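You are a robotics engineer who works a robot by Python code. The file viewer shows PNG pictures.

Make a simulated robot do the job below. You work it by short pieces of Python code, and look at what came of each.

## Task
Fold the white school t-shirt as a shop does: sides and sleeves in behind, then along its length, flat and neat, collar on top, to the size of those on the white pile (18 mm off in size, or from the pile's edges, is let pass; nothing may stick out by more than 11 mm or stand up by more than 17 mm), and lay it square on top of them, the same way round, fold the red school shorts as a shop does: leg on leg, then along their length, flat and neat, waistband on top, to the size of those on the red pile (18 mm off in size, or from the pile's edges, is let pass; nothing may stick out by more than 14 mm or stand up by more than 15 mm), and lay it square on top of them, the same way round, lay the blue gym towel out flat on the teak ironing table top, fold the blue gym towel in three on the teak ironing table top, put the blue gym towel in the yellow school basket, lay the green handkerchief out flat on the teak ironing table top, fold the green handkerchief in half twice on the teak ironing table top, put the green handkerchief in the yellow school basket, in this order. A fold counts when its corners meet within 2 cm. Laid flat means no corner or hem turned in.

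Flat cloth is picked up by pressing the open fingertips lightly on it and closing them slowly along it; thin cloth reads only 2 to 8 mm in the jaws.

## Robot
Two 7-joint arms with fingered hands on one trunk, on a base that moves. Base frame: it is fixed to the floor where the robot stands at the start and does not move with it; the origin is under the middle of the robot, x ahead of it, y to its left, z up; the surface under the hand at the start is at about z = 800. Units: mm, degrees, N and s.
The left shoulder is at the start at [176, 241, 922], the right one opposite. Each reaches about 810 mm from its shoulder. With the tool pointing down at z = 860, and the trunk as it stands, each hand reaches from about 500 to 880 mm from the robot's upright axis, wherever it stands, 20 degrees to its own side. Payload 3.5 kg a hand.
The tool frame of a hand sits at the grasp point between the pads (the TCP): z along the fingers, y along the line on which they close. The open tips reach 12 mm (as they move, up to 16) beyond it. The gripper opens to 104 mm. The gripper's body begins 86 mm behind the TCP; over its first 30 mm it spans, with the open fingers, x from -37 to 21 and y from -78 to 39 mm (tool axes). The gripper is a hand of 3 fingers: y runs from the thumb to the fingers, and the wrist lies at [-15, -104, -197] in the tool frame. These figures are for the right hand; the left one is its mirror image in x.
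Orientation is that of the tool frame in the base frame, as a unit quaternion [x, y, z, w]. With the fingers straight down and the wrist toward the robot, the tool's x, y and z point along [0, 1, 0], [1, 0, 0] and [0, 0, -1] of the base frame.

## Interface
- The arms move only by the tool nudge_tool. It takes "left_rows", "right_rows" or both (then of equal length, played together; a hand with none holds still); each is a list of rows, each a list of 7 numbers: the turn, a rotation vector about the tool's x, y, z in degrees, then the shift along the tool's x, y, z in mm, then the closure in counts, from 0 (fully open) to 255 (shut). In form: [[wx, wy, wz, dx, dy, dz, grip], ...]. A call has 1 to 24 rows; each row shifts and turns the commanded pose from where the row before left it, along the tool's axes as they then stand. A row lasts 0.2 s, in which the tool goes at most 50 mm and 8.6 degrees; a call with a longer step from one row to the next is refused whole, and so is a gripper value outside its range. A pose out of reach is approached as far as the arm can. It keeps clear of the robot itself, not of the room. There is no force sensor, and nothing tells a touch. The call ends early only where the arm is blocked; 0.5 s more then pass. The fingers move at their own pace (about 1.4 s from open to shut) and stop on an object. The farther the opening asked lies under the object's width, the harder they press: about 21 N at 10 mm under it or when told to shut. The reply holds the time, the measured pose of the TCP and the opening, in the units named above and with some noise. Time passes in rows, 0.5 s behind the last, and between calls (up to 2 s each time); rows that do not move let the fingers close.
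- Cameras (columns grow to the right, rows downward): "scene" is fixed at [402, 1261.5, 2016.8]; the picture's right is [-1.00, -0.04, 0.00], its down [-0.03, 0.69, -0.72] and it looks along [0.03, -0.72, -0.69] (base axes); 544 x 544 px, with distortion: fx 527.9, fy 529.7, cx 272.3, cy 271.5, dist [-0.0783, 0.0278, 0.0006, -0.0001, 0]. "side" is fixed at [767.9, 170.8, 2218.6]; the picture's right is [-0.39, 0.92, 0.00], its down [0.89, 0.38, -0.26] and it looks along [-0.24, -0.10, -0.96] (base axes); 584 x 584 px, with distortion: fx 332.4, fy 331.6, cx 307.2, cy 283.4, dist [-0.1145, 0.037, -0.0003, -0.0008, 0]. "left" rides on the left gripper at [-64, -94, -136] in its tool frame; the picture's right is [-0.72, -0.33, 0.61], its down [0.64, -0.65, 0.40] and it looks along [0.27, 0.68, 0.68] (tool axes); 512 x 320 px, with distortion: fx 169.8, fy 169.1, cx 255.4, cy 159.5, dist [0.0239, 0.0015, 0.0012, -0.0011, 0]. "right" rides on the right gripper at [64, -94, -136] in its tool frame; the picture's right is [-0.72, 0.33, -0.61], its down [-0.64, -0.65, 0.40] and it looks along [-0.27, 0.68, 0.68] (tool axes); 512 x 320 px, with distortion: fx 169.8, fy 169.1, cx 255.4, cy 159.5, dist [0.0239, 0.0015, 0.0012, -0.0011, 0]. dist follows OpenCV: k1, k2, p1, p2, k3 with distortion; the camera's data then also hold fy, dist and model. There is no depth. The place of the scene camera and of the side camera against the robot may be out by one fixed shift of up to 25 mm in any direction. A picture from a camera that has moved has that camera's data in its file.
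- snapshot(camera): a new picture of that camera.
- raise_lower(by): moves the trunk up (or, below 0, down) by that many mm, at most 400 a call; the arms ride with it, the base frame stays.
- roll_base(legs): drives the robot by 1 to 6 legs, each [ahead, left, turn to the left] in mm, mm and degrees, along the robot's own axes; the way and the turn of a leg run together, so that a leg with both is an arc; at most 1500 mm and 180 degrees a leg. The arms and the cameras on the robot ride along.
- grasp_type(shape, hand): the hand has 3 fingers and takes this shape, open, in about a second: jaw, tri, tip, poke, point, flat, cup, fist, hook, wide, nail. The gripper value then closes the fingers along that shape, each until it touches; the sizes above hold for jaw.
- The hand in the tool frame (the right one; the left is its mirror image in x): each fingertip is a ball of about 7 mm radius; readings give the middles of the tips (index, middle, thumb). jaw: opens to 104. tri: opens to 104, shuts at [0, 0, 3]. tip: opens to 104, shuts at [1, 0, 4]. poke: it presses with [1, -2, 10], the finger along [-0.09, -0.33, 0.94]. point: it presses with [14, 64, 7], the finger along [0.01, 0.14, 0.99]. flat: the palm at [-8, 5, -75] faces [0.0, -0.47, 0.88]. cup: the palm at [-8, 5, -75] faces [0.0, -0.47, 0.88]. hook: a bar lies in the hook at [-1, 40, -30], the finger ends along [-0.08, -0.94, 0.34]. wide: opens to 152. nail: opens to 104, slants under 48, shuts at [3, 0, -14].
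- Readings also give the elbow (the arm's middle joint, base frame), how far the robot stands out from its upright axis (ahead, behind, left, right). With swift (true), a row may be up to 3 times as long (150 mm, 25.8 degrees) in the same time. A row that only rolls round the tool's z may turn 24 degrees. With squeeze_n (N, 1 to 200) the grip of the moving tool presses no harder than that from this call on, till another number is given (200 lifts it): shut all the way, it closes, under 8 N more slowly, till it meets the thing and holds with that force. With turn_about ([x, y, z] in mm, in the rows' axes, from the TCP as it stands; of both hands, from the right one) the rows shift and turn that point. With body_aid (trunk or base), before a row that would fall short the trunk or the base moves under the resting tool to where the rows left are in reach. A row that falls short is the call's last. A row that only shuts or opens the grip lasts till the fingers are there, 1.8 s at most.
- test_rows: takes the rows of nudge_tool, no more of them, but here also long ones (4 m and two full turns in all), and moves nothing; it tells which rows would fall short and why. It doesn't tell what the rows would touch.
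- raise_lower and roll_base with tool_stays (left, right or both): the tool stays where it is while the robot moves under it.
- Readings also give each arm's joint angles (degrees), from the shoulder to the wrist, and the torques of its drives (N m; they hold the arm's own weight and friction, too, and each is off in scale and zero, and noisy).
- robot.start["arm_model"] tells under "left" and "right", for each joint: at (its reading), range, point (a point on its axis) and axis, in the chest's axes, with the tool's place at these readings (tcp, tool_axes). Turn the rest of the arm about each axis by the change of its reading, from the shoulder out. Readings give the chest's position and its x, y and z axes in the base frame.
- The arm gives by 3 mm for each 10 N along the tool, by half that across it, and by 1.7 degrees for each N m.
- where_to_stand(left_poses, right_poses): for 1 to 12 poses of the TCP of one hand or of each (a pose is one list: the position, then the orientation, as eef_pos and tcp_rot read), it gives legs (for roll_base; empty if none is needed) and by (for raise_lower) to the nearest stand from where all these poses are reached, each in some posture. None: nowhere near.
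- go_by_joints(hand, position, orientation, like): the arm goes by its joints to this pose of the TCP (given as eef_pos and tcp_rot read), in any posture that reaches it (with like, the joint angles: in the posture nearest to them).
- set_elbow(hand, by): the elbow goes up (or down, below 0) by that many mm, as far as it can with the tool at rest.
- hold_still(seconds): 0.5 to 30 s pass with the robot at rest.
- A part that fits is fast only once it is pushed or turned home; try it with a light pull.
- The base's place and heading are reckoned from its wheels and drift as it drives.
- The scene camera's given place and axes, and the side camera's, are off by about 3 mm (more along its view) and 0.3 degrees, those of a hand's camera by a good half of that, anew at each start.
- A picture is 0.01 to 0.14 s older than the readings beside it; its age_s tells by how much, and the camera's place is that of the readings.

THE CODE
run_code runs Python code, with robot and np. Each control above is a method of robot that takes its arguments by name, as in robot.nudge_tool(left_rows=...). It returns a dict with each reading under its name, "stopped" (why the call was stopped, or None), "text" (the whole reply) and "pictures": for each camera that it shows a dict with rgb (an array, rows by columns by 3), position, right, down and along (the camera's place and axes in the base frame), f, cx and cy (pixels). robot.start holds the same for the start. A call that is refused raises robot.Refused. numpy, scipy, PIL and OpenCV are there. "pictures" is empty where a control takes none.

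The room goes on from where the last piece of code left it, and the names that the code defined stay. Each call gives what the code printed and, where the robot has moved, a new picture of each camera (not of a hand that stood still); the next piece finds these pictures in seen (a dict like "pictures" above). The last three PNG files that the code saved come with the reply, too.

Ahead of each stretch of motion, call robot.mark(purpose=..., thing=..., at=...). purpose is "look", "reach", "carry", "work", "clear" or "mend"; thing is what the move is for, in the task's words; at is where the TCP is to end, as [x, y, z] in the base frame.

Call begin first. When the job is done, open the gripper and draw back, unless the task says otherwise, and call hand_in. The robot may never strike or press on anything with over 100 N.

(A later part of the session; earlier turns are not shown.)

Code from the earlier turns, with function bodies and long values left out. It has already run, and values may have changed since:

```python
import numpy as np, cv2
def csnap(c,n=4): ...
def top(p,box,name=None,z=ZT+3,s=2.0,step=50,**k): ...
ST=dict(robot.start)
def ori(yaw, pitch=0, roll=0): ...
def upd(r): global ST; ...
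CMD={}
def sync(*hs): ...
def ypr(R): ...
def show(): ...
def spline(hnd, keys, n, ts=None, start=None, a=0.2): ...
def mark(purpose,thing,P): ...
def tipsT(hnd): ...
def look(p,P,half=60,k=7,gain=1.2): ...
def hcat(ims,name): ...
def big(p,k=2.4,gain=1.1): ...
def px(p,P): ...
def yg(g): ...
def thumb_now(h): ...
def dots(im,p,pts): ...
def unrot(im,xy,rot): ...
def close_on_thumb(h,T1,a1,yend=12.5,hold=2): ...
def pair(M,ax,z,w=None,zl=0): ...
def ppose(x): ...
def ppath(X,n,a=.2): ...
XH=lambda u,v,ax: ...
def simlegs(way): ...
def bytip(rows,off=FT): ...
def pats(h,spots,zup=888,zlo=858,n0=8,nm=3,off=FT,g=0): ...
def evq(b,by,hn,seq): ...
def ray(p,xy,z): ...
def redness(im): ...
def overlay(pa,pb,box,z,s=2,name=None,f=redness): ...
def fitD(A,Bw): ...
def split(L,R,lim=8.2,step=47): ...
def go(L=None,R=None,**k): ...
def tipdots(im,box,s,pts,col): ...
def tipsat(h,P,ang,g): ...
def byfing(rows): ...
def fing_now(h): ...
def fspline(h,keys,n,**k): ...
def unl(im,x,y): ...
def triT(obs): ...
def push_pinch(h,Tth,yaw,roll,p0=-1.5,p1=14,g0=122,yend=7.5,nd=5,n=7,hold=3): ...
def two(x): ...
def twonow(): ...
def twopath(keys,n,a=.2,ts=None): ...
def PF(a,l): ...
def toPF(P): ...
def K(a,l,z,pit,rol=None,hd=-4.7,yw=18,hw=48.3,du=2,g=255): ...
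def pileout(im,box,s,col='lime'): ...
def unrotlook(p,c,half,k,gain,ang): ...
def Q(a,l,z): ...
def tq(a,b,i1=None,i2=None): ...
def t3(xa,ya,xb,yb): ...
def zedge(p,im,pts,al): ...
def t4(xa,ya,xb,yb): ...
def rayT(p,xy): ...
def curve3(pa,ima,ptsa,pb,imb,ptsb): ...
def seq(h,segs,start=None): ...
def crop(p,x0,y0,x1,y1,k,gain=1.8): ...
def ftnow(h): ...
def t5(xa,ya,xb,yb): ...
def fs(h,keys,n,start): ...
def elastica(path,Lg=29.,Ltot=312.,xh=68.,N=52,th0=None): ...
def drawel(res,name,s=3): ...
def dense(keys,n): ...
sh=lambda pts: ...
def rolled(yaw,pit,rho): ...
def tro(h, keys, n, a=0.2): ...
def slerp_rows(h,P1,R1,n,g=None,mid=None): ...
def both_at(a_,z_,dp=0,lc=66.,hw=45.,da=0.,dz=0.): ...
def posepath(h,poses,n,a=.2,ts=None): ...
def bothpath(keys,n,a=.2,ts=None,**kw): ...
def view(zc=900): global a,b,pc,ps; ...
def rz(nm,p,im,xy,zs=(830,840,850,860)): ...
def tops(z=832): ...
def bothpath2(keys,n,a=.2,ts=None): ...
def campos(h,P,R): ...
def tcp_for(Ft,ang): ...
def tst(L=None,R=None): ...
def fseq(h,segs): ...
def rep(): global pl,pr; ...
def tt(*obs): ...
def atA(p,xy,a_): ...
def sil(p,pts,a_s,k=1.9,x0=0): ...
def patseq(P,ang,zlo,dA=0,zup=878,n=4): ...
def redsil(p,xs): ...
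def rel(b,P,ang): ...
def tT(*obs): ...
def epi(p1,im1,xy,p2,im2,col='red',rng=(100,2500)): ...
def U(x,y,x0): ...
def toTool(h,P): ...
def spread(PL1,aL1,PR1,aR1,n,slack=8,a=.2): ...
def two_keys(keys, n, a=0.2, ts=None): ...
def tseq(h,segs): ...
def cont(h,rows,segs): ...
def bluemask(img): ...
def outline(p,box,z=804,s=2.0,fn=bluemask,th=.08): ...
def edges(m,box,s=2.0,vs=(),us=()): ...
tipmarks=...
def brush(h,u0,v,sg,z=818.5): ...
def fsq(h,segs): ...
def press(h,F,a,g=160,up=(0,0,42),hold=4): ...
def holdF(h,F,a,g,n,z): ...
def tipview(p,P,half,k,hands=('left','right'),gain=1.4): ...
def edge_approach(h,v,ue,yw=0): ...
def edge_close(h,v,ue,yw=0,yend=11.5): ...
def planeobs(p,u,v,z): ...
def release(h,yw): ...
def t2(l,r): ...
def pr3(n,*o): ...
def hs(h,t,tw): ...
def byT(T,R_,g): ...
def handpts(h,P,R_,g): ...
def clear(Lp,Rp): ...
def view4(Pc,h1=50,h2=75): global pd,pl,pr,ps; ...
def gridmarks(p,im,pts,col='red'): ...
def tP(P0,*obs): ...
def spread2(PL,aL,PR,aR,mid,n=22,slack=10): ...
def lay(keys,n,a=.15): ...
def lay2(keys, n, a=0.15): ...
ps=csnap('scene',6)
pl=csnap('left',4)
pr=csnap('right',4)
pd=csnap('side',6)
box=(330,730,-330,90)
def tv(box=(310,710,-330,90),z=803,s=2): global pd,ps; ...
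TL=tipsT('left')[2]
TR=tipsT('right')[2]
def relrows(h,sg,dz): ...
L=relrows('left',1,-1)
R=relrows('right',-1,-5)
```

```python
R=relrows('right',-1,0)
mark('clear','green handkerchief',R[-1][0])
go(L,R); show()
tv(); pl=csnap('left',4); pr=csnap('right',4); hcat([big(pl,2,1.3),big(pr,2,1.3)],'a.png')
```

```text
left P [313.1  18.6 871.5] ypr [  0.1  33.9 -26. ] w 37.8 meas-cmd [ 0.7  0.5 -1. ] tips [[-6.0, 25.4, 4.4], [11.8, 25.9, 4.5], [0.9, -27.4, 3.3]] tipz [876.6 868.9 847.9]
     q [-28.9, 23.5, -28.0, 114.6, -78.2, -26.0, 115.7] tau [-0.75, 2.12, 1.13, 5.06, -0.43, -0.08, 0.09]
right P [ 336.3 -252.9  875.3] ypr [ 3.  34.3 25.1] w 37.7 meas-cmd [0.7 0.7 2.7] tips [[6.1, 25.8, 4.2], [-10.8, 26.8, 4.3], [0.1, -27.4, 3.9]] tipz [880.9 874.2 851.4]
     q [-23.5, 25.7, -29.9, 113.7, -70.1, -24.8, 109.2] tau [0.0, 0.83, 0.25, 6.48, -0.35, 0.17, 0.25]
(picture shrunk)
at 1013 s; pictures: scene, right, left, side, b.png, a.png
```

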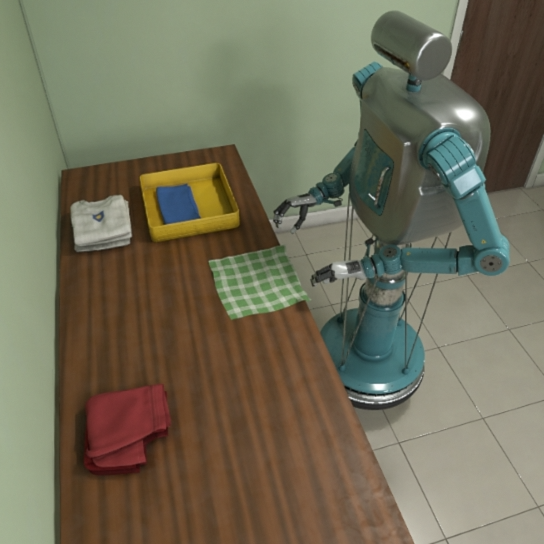

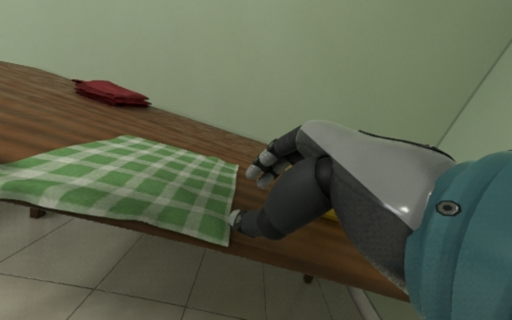

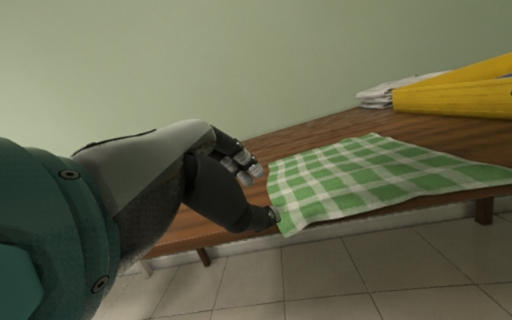

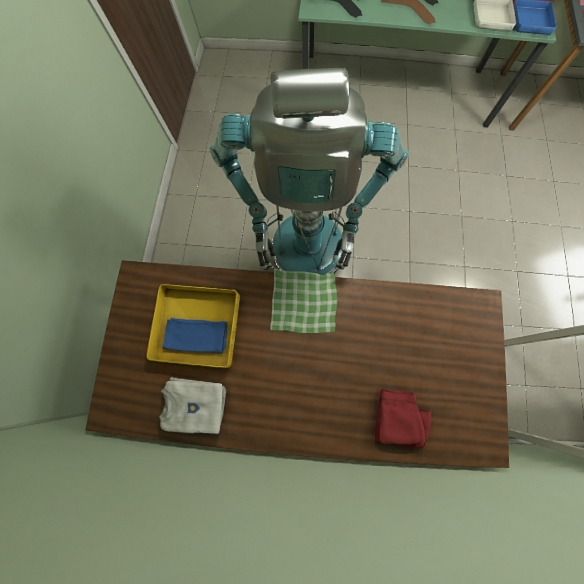

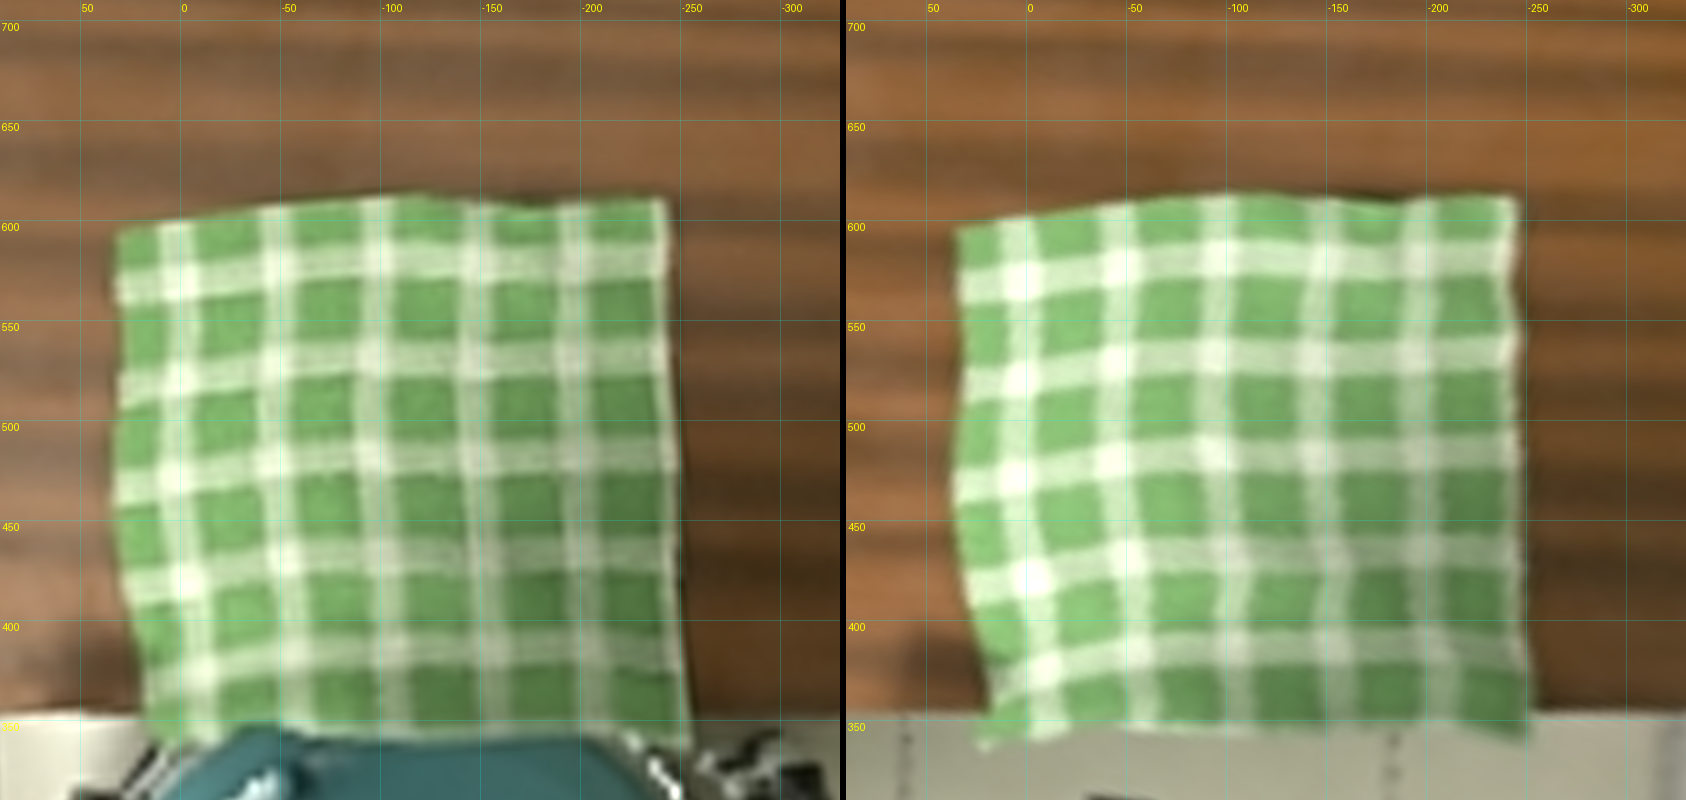

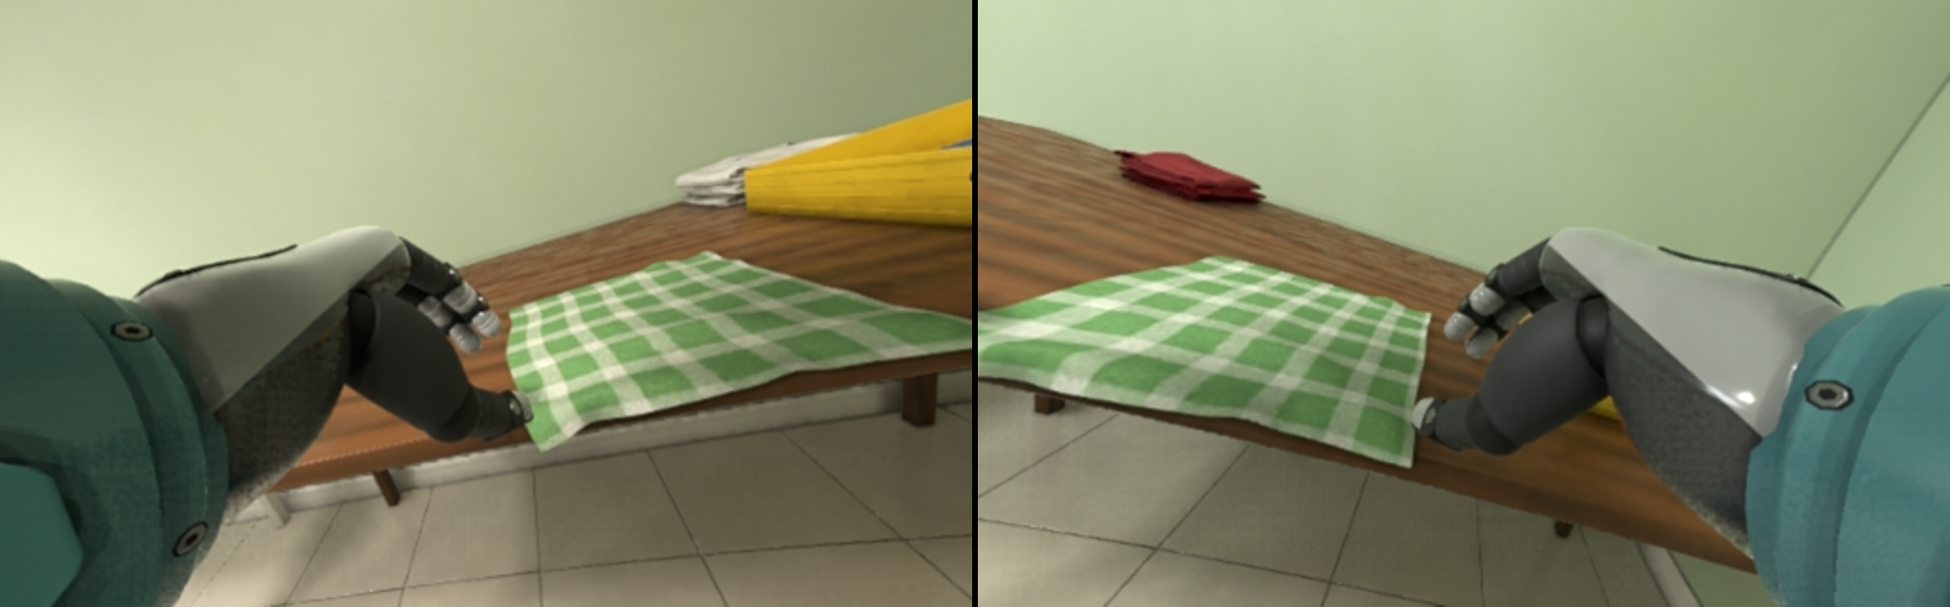

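```python
L=fsq('left',[([((440,14,960),(0,14,-12),160),((571,10,1005),(0,-4,0),160)],12,.2)])
R=fsq('right',[([((455,-236,960),(0,14,12),160),((587,-221,1005),(0,-4,0),160)],12,.2)])
print(tst(L,R),min(clear(l,r) for l,r in zip(L,R)))
mark('reach','green handkerchief',R[-1][0]-[0,0,150])
go(L,R); show(); print(ST['left_elbow'],ST['right_elbow'])
```

```text
every row is in reach (60, np.int64(11), np.int64(11))
left P [ 545.3   10.4 1010. ] ypr [ 0.1 -4.  -0. ] w 37.8 meas-cmd [ 0.8  0.4 -0.4] tips [[-6.0, 25.4, 4.4], [11.8, 25.9, 4.5], [0.9, -27.4, 3.3]] tipz [ 996.8  996.7 1001.6]
     q [48.2, 17.7, -40.5, 92.3, 20.9, -90.1, 39.5] tau [11.07, 1.04, 4.22, 4.13, -0.44, 0.52, 0.12]
right P [ 558.2 -220.5 1010.9] ypr [-0.  -4.1 -0.1] w 37.7 meas-cmd [-2.3  0.5  0.5] tips [[6.1, 25.8, 4.2], [-10.8, 26.8, 4.3], [0.1, -27.4, 3.9]] tipz [ 997.9  997.7 1002. ]
     q [51.7, 11.9, -42.7, 84.9, 19.1, -88.5, 39.7] tau [19.41, -1.79, 2.34, 5.0, -0.2, 0.51, 0.09]
[184.6, 251.0, 1116.2] [358.8, -315.0, 1124.3]
at 1016 s; pictures: scene, right, left, side
```

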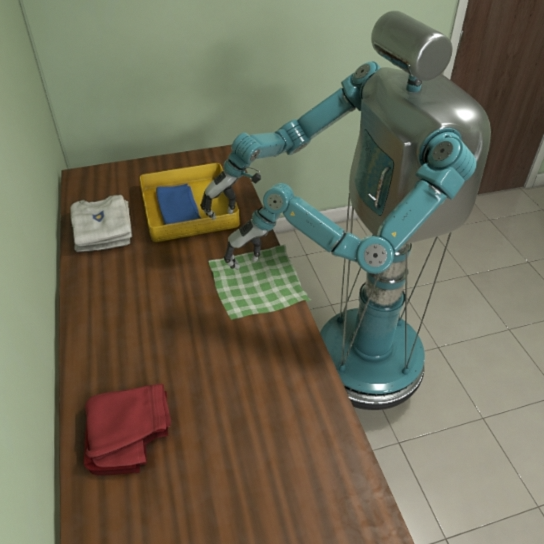

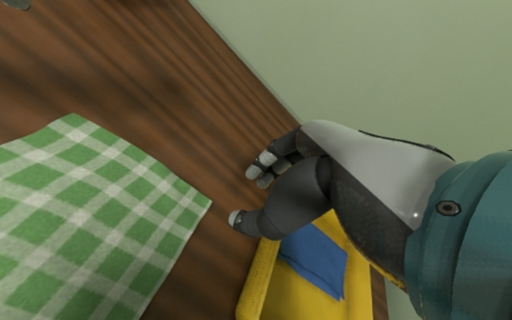

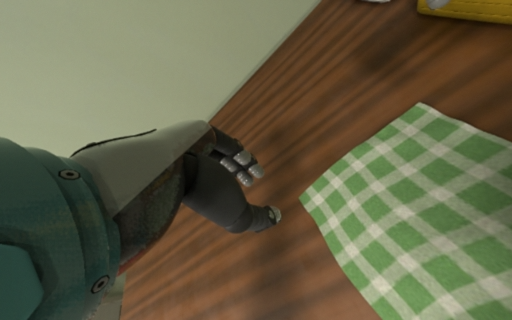

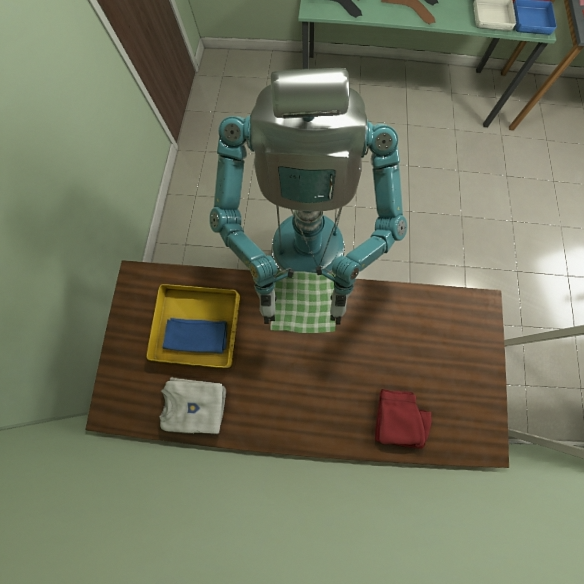

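```python
r=upd(robot.raise_lower(by=-150)); print(r.get('stopped')); sync(); show(); print(ST['left_elbow'],ST['right_elbow'],ST['trunk travel left (down, up)'])
pl=csnap('left',4); pr=csnap('right',4); pd=csnap('side',6)
box=(480,700,-290,80)
hcat([top(pl,box,None,z=802,s=2.5,gain=1.4),top(pr,box,None,z=802,s=2.5,gain=1.4)],'a.png'); hcat([tipmarks(top(pd,box,None,z=802,s=2.5,gain=1.4),box,2.5)],'b.png')
```

```text
None
left P [545.8  10.6 860.9] ypr [ 0.1 -3.8 -0.1] w 37.8 meas-cmd [0. 0. 0.] tips [[-6.0, 25.4, 4.4], [11.8, 25.9, 4.5], [0.9, -27.4, 3.3]] tipz [847.8 847.7 852.4]
     q [43.8, 11.9, -29.5, 103.0, 10.8, -97.8, 31.9] tau [9.53, 0.03, 3.04, 3.92, -0.32, 0.58, 0.08]
right P [ 557.7 -220.1  862.6] ypr [-0.1 -3.9  0. ] w 37.7 meas-cmd [0. 0. 0.] tips [[6.1, 25.8, 4.2], [-10.8, 26.8, 4.3], [0.1, -27.4, 3.9]] tipz [849.7 849.5 853.6]
     q [46.7, 5.8, -30.8, 96.4, 7.2, -96.8, 31.3] tau [16.28, -1.92, 0.91, 5.27, -0.25, 0.7, 0.19]
[196.7, 232.0, 918.6] [355.7, -289.9, 930.7] [-254.0, 500.0]
at 1018 s; pictures: scene, right, left, side, a.png, b.png
```

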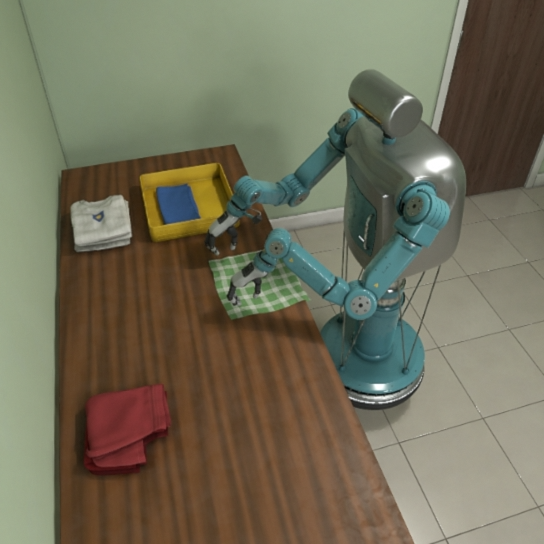

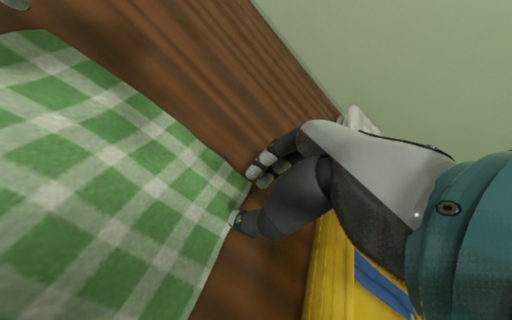

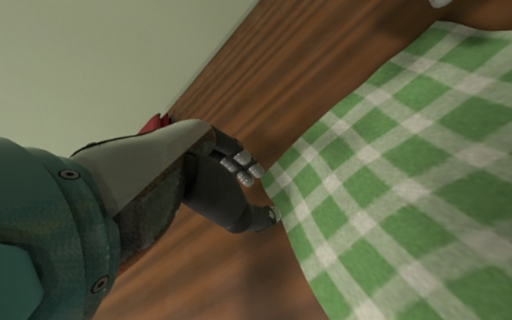

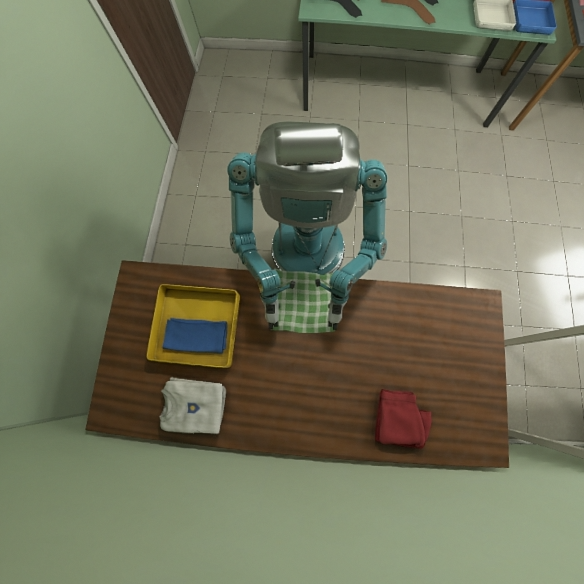

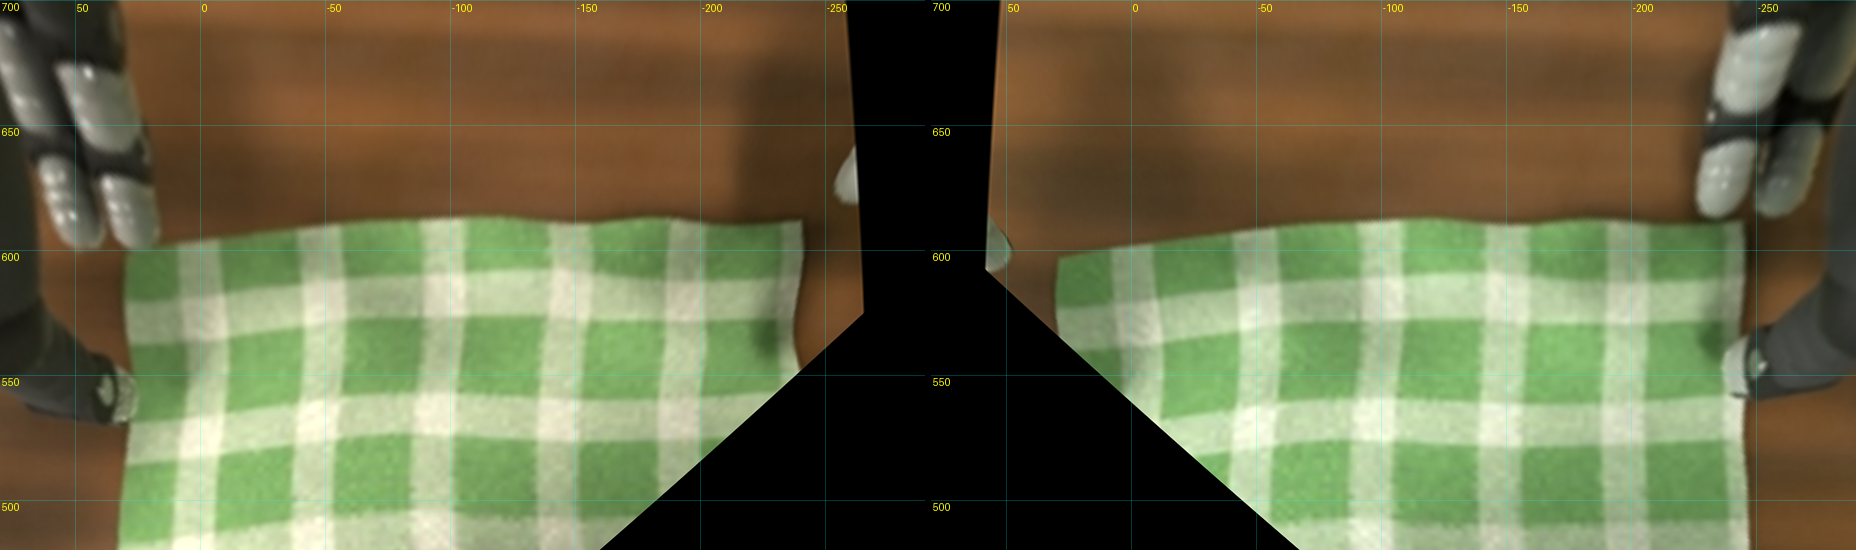

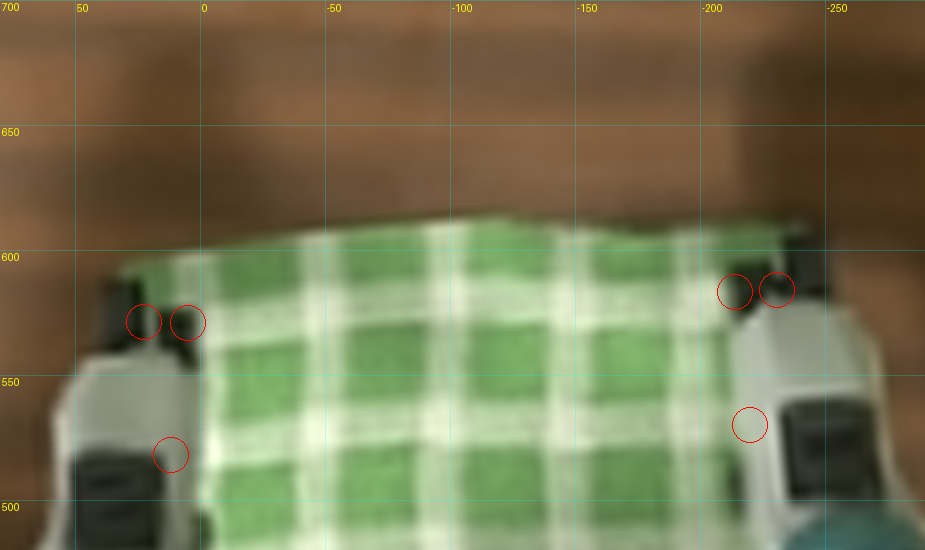

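```python
a=(0,-9,0)
def pull(h,F0,F1,zp):
    F0=np.r_[F0,zp]; F1=np.r_[F1,zp]
    return fsq(h,[([(F0+[0,0,14],a,160),(F0,a,160)],5,.2),([(F0,a,160)],1),([(F1,a,160)],8,.25),([(F1,a,160)],1),([(F1+[1,0,14],a,160),(F1+[25,0,45],(0,-4,0),165)],5,.2)])
L=pull('left',(576,7),(629,10),806.3); R=pull('right',(588,-221),(632,-223),805.3)
print(tst(L,R))
mark('work','green handkerchief',R[13][0])
go(L,R); show(); print(ST['left_elbow'],ST['right_elbow'])
tv(); pl=csnap('left',4); pr=csnap('right',4)
box=(500,720,-290,80)
hcat([top(pl,box,None,z=802,s=2.5,gain=1.4),top(pr,box,None,z=802,s=2.5,gain=1.4)],'a.png')
```

```text
every row is in reach
left P [628.6   9.4 855.2] ypr [ 0.  -4.5  0.2] w 37.4 meas-cmd [-0.1 -0.6 -1.4] tips [[-6.5, 24.8, 4.0], [11.8, 25.9, 4.5], [0.0, -25.8, 3.2]] tipz [842.3 841.7 847. ]
     q [57.7, 10.7, -35.0, 77.6, 17.2, -84.9, 31.1] tau [12.42, -0.55, 3.68, 4.53, -0.27, 0.51, 0.06]
right P [ 633.3 -224.   854.4] ypr [-0.1 -3.8 -0. ] w 36.6 meas-cmd [ 1.7 -1.  -1.2] tips [[6.1, 25.8, 4.2], [-10.6, 25.6, 3.5], [0.5, -25.9, 3.1]] tipz [841.5 842.2 846. ]
     q [60.3, 7.3, -38.4, 73.1, 16.5, -83.1, 33.5] tau [19.84, -1.22, 1.76, 5.98, -0.24, 0.46, 0.19]
[245.5, 239.0, 975.4] [398.8, -282.6, 983.1]
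at 1022 s; pictures: scene, right, left, side, b.png, a.png
```

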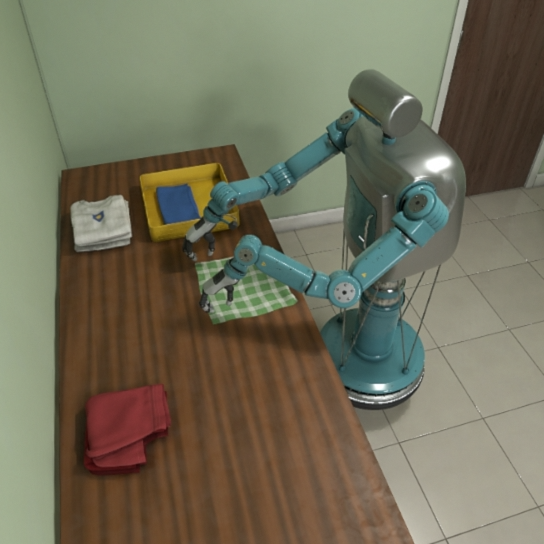

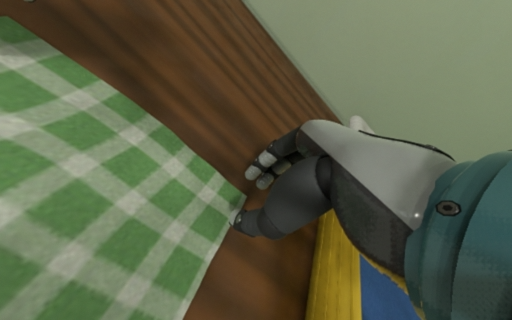

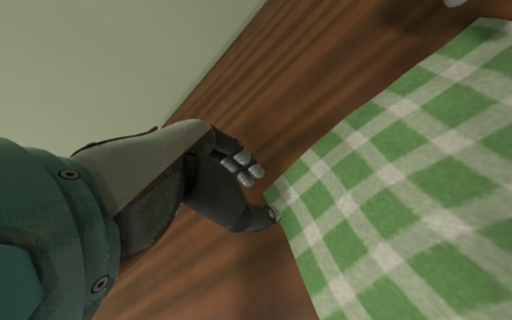

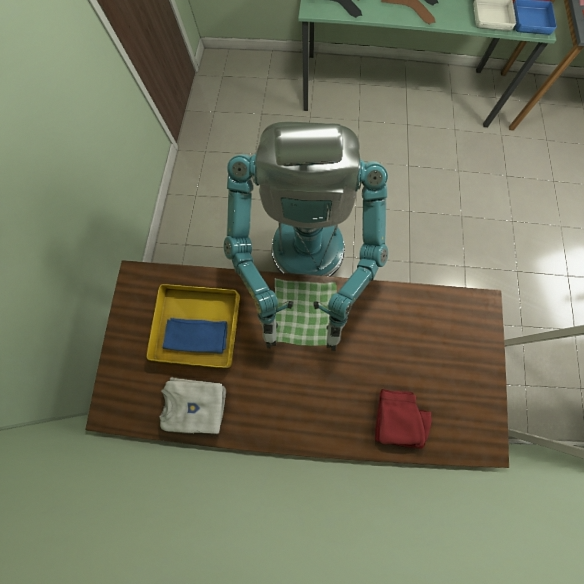

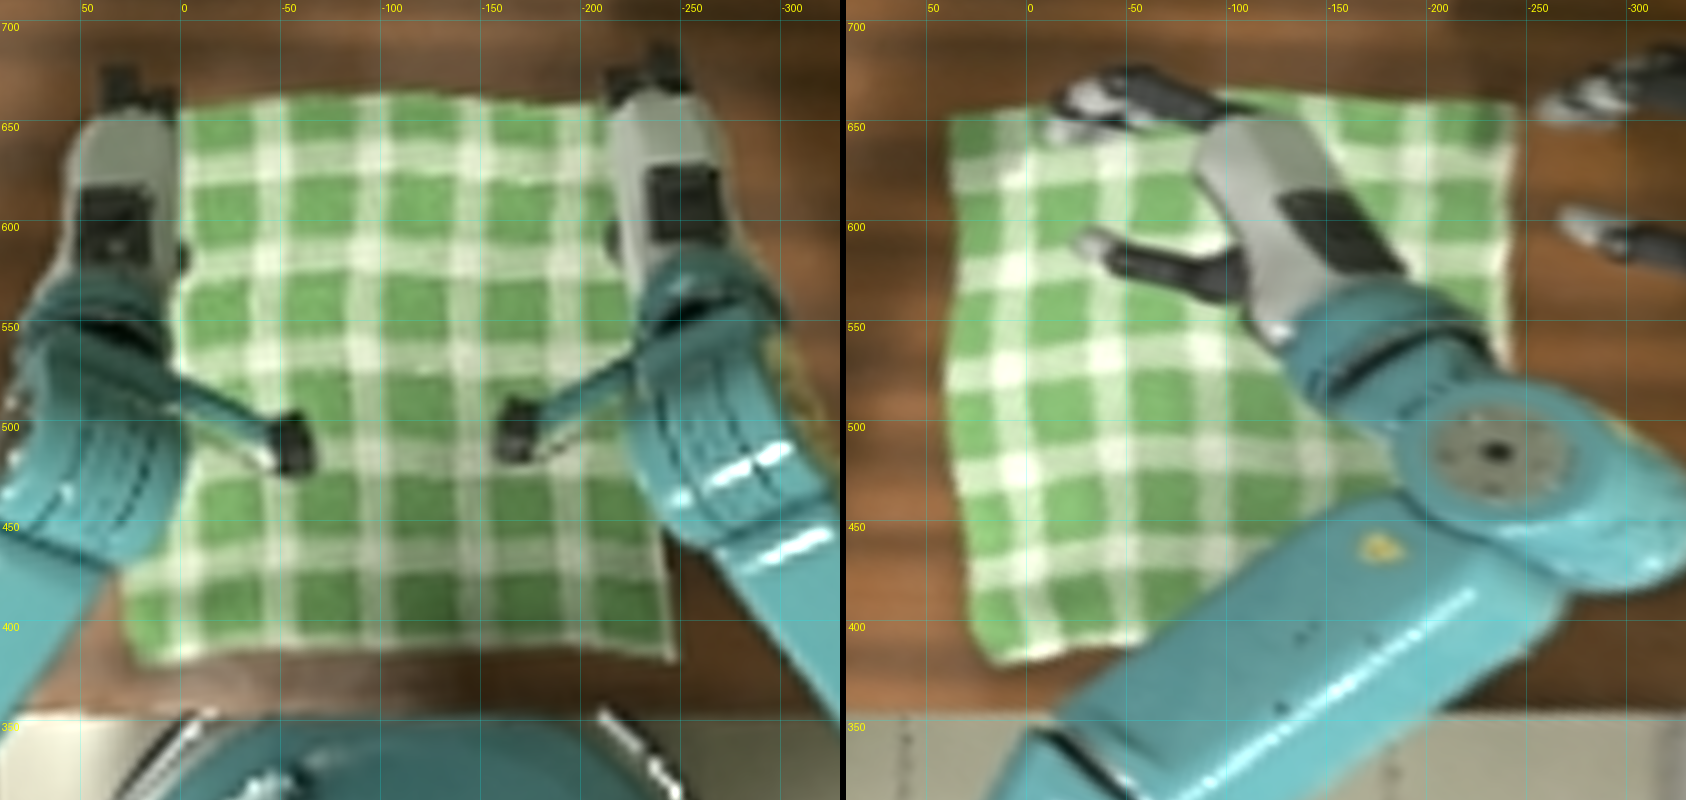

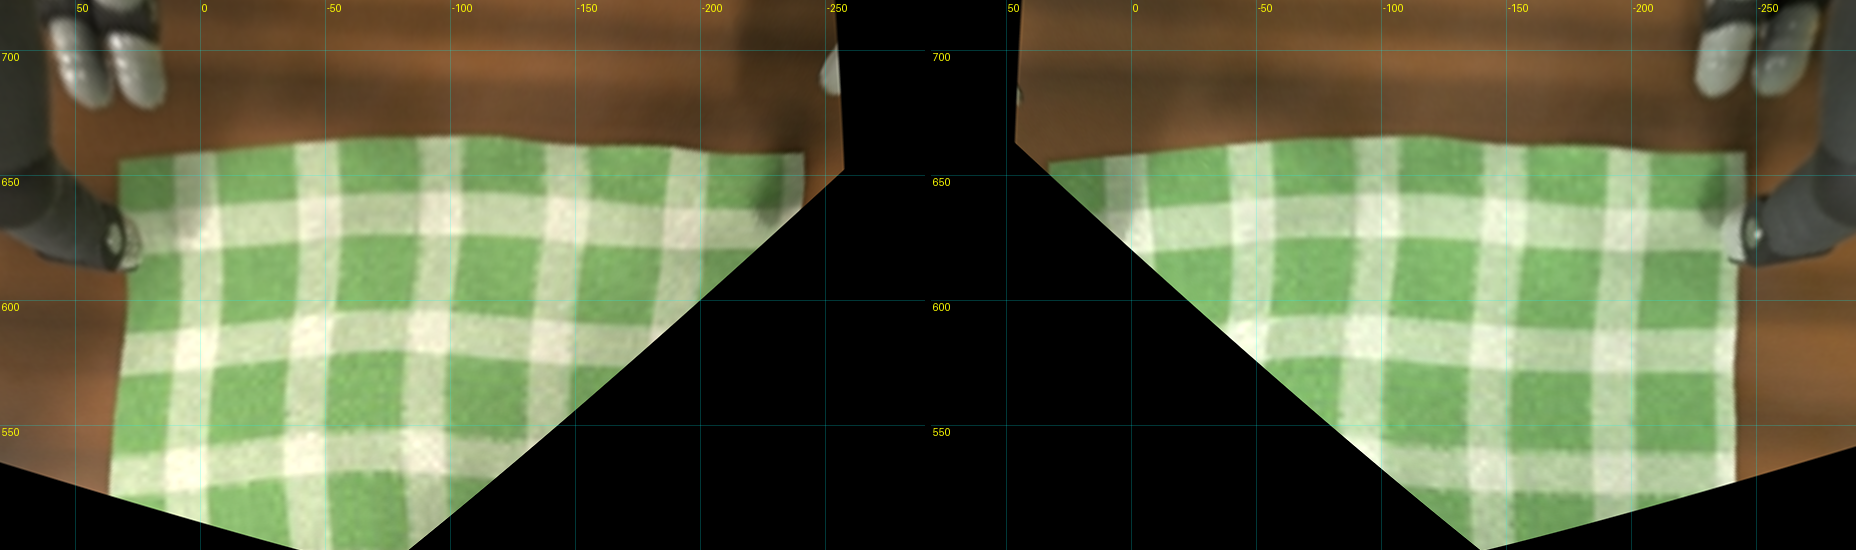

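```python
ps=csnap('scene',16); pd=csnap('side',16)
box=(350,470,-90,60)
hcat([top(pd,box,None,z=802,s=6,gain=1.5,step=25),top(ps,box,None,z=802,s=6,gain=1.5,step=25)],'b.png')
hcat([look(pd,(400,-20,803),22,20,1.5),look(ps,(400,-20,803),28,16,1.5)],'a.png')
```

```text
at 1022 s; pictures: b.png, a.png
```

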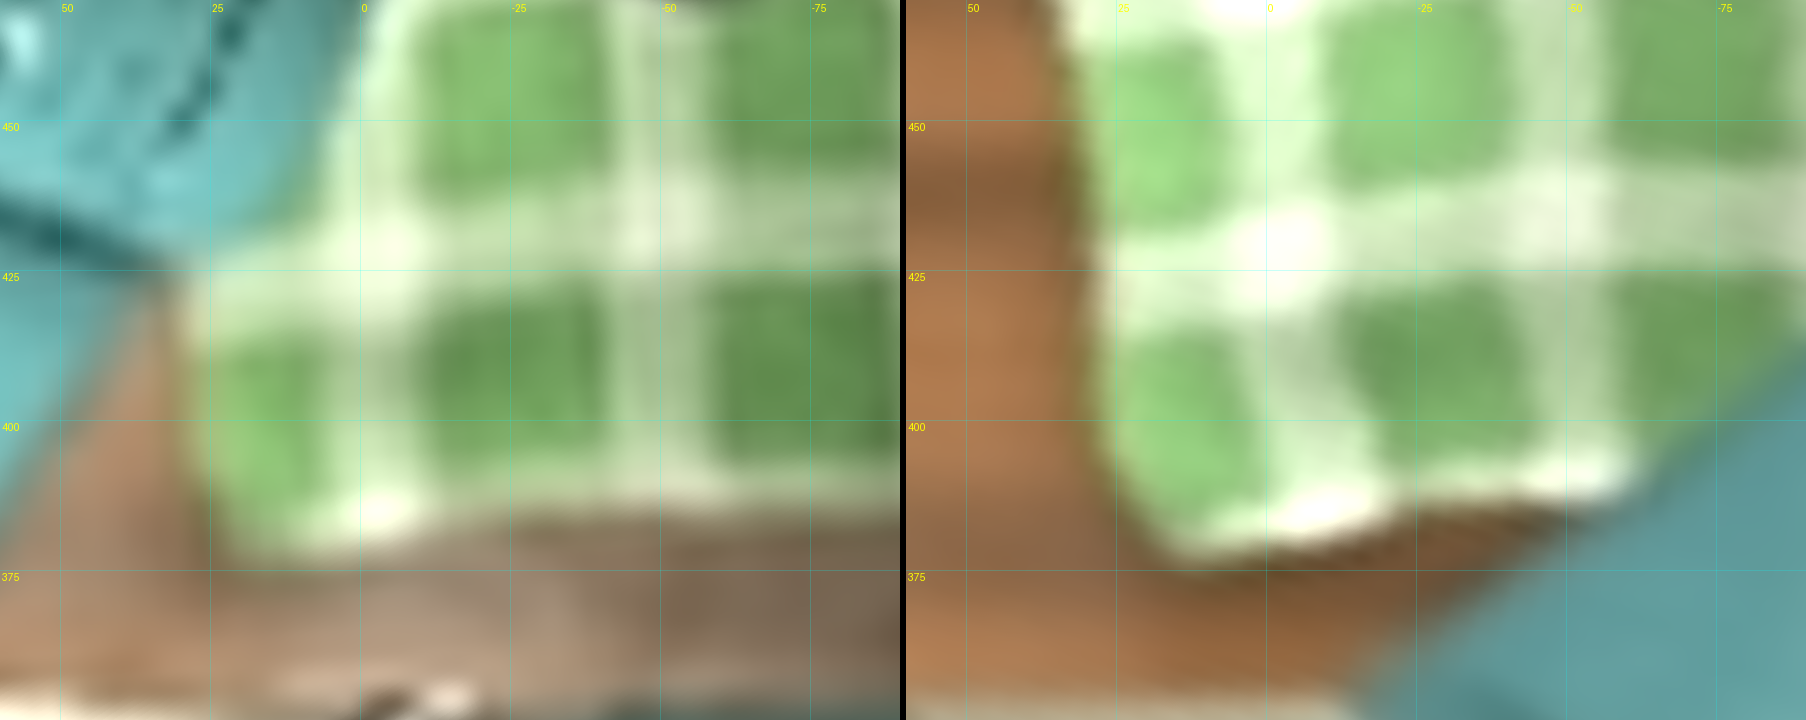

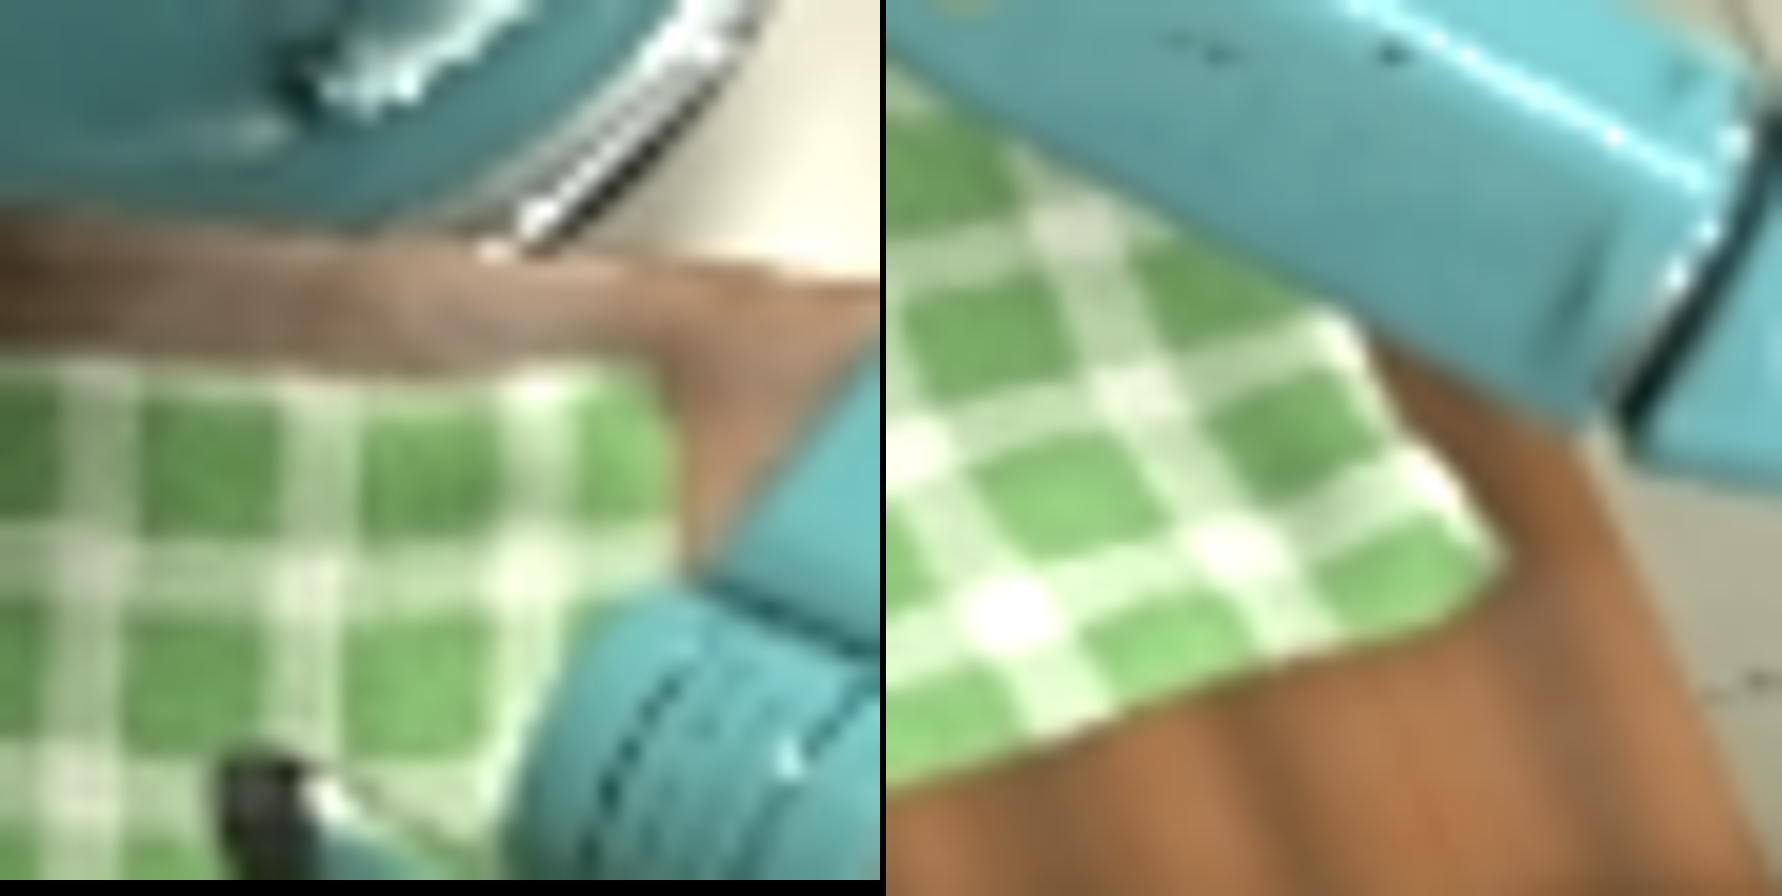

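```python
i1=look(pd,(400,-20,803),22,20,1.5); i2=look(ps,(400,-20,803),28,16,1.5)
for n,a_,b_ in [('corner',(650,358),(1508,555)),('cross at hem',(535,388),(1428,482)),('2nd at hem',(320,390),(1330,335)),('cross1',(535,570),(1235,552)),('cross2',(310,590),(1140,395)),('cross3',(90,575),(1075,228))]:
    print(n,tP((390,0,803),(pd,i1,*a_),(ps,i2,b_[0]-886,b_[1])))
print(ST['time_s'])
```

```text
corner (array([378.3,  20.3, 809.7]), np.float64(0.2))
cross at hem (array([386.7,  -4.5, 807.8]), np.float64(0.2))
2nd at hem (array([391.6, -51.5, 804.8]), np.float64(0.6))
cross1 (array([427. ,  -1.6, 802.5]), np.float64(0.3))
cross2 (array([433.1, -50.3, 799.8]), np.float64(0.0))
cross3 (array([433.2, -98.6, 800.7]), np.float64(0.2))
1022.5
at 1022 s; pictures: none, as the robot has not moved
```

```python
upd(robot.hold_still(seconds=1.5))
def pp(h,T,yaw=0,roll=0):
    rows=push_pinch(h,T,yaw,roll,p0=-2,p1=10,g0=168,nd=4,n=6,hold=3)
    for i,dz in zip((-4,-3,-2,-1),(0.3,0.8,1.5,2.0)): rows[i]=(rows[i][0]+[0,0,dz],rows[i][1],rows[i][2])
    return rows
L=pp('left',(617,11,807.8)); R=pp('right',(618,-221,807.3))
print(tst(L,R))
mark('reach','green handkerchief',R[-1][0])
go(L,R,squeeze_n=10); show()
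pl=csnap('left',4); pr=csnap('right',4)
hcat([look(pl,CMD['left'][0],56,8,1.5),look(pr,CMD['right'][0],56,8,1.5)],'a.png'); tv()
```

```text
every row is in reach
left P [623.8  11.2 811.1] ypr [-0.1  9.8  0.1] w 7.7 meas-cmd [-0.4  0.2 -1.3] tips [[-5.2, 8.8, 2.4], [10.8, 8.2, 3.5], [-1.4, -4.9, 0.8]] tipz [803.2 802.1 802.5]
     q [44.9, 14.6, -37.3, 87.3, 4.5, -69.5, 37.9] tau [10.57, 0.39, 3.31, 4.12, -0.37, 0.22, 0.02]
right P [ 626.8 -220.7  811.8] ypr [-0.  10.  -0.2] w 9.9 meas-cmd [ 1.6  0.3 -0.1] tips [[5.1, 6.5, 2.5], [-11.0, 10.6, 2.9], [1.5, -6.3, 0.2]] tipz [803.5 803.8 803.5]
     q [48.4, 11.7, -42.7, 83.4, 3.2, -69.4, 42.4] tau [17.46, -0.47, 1.99, 5.3, -0.41, 0.45, 0.13]
at 1028 s; pictures: scene, right, left, side, a.png, b.png
```

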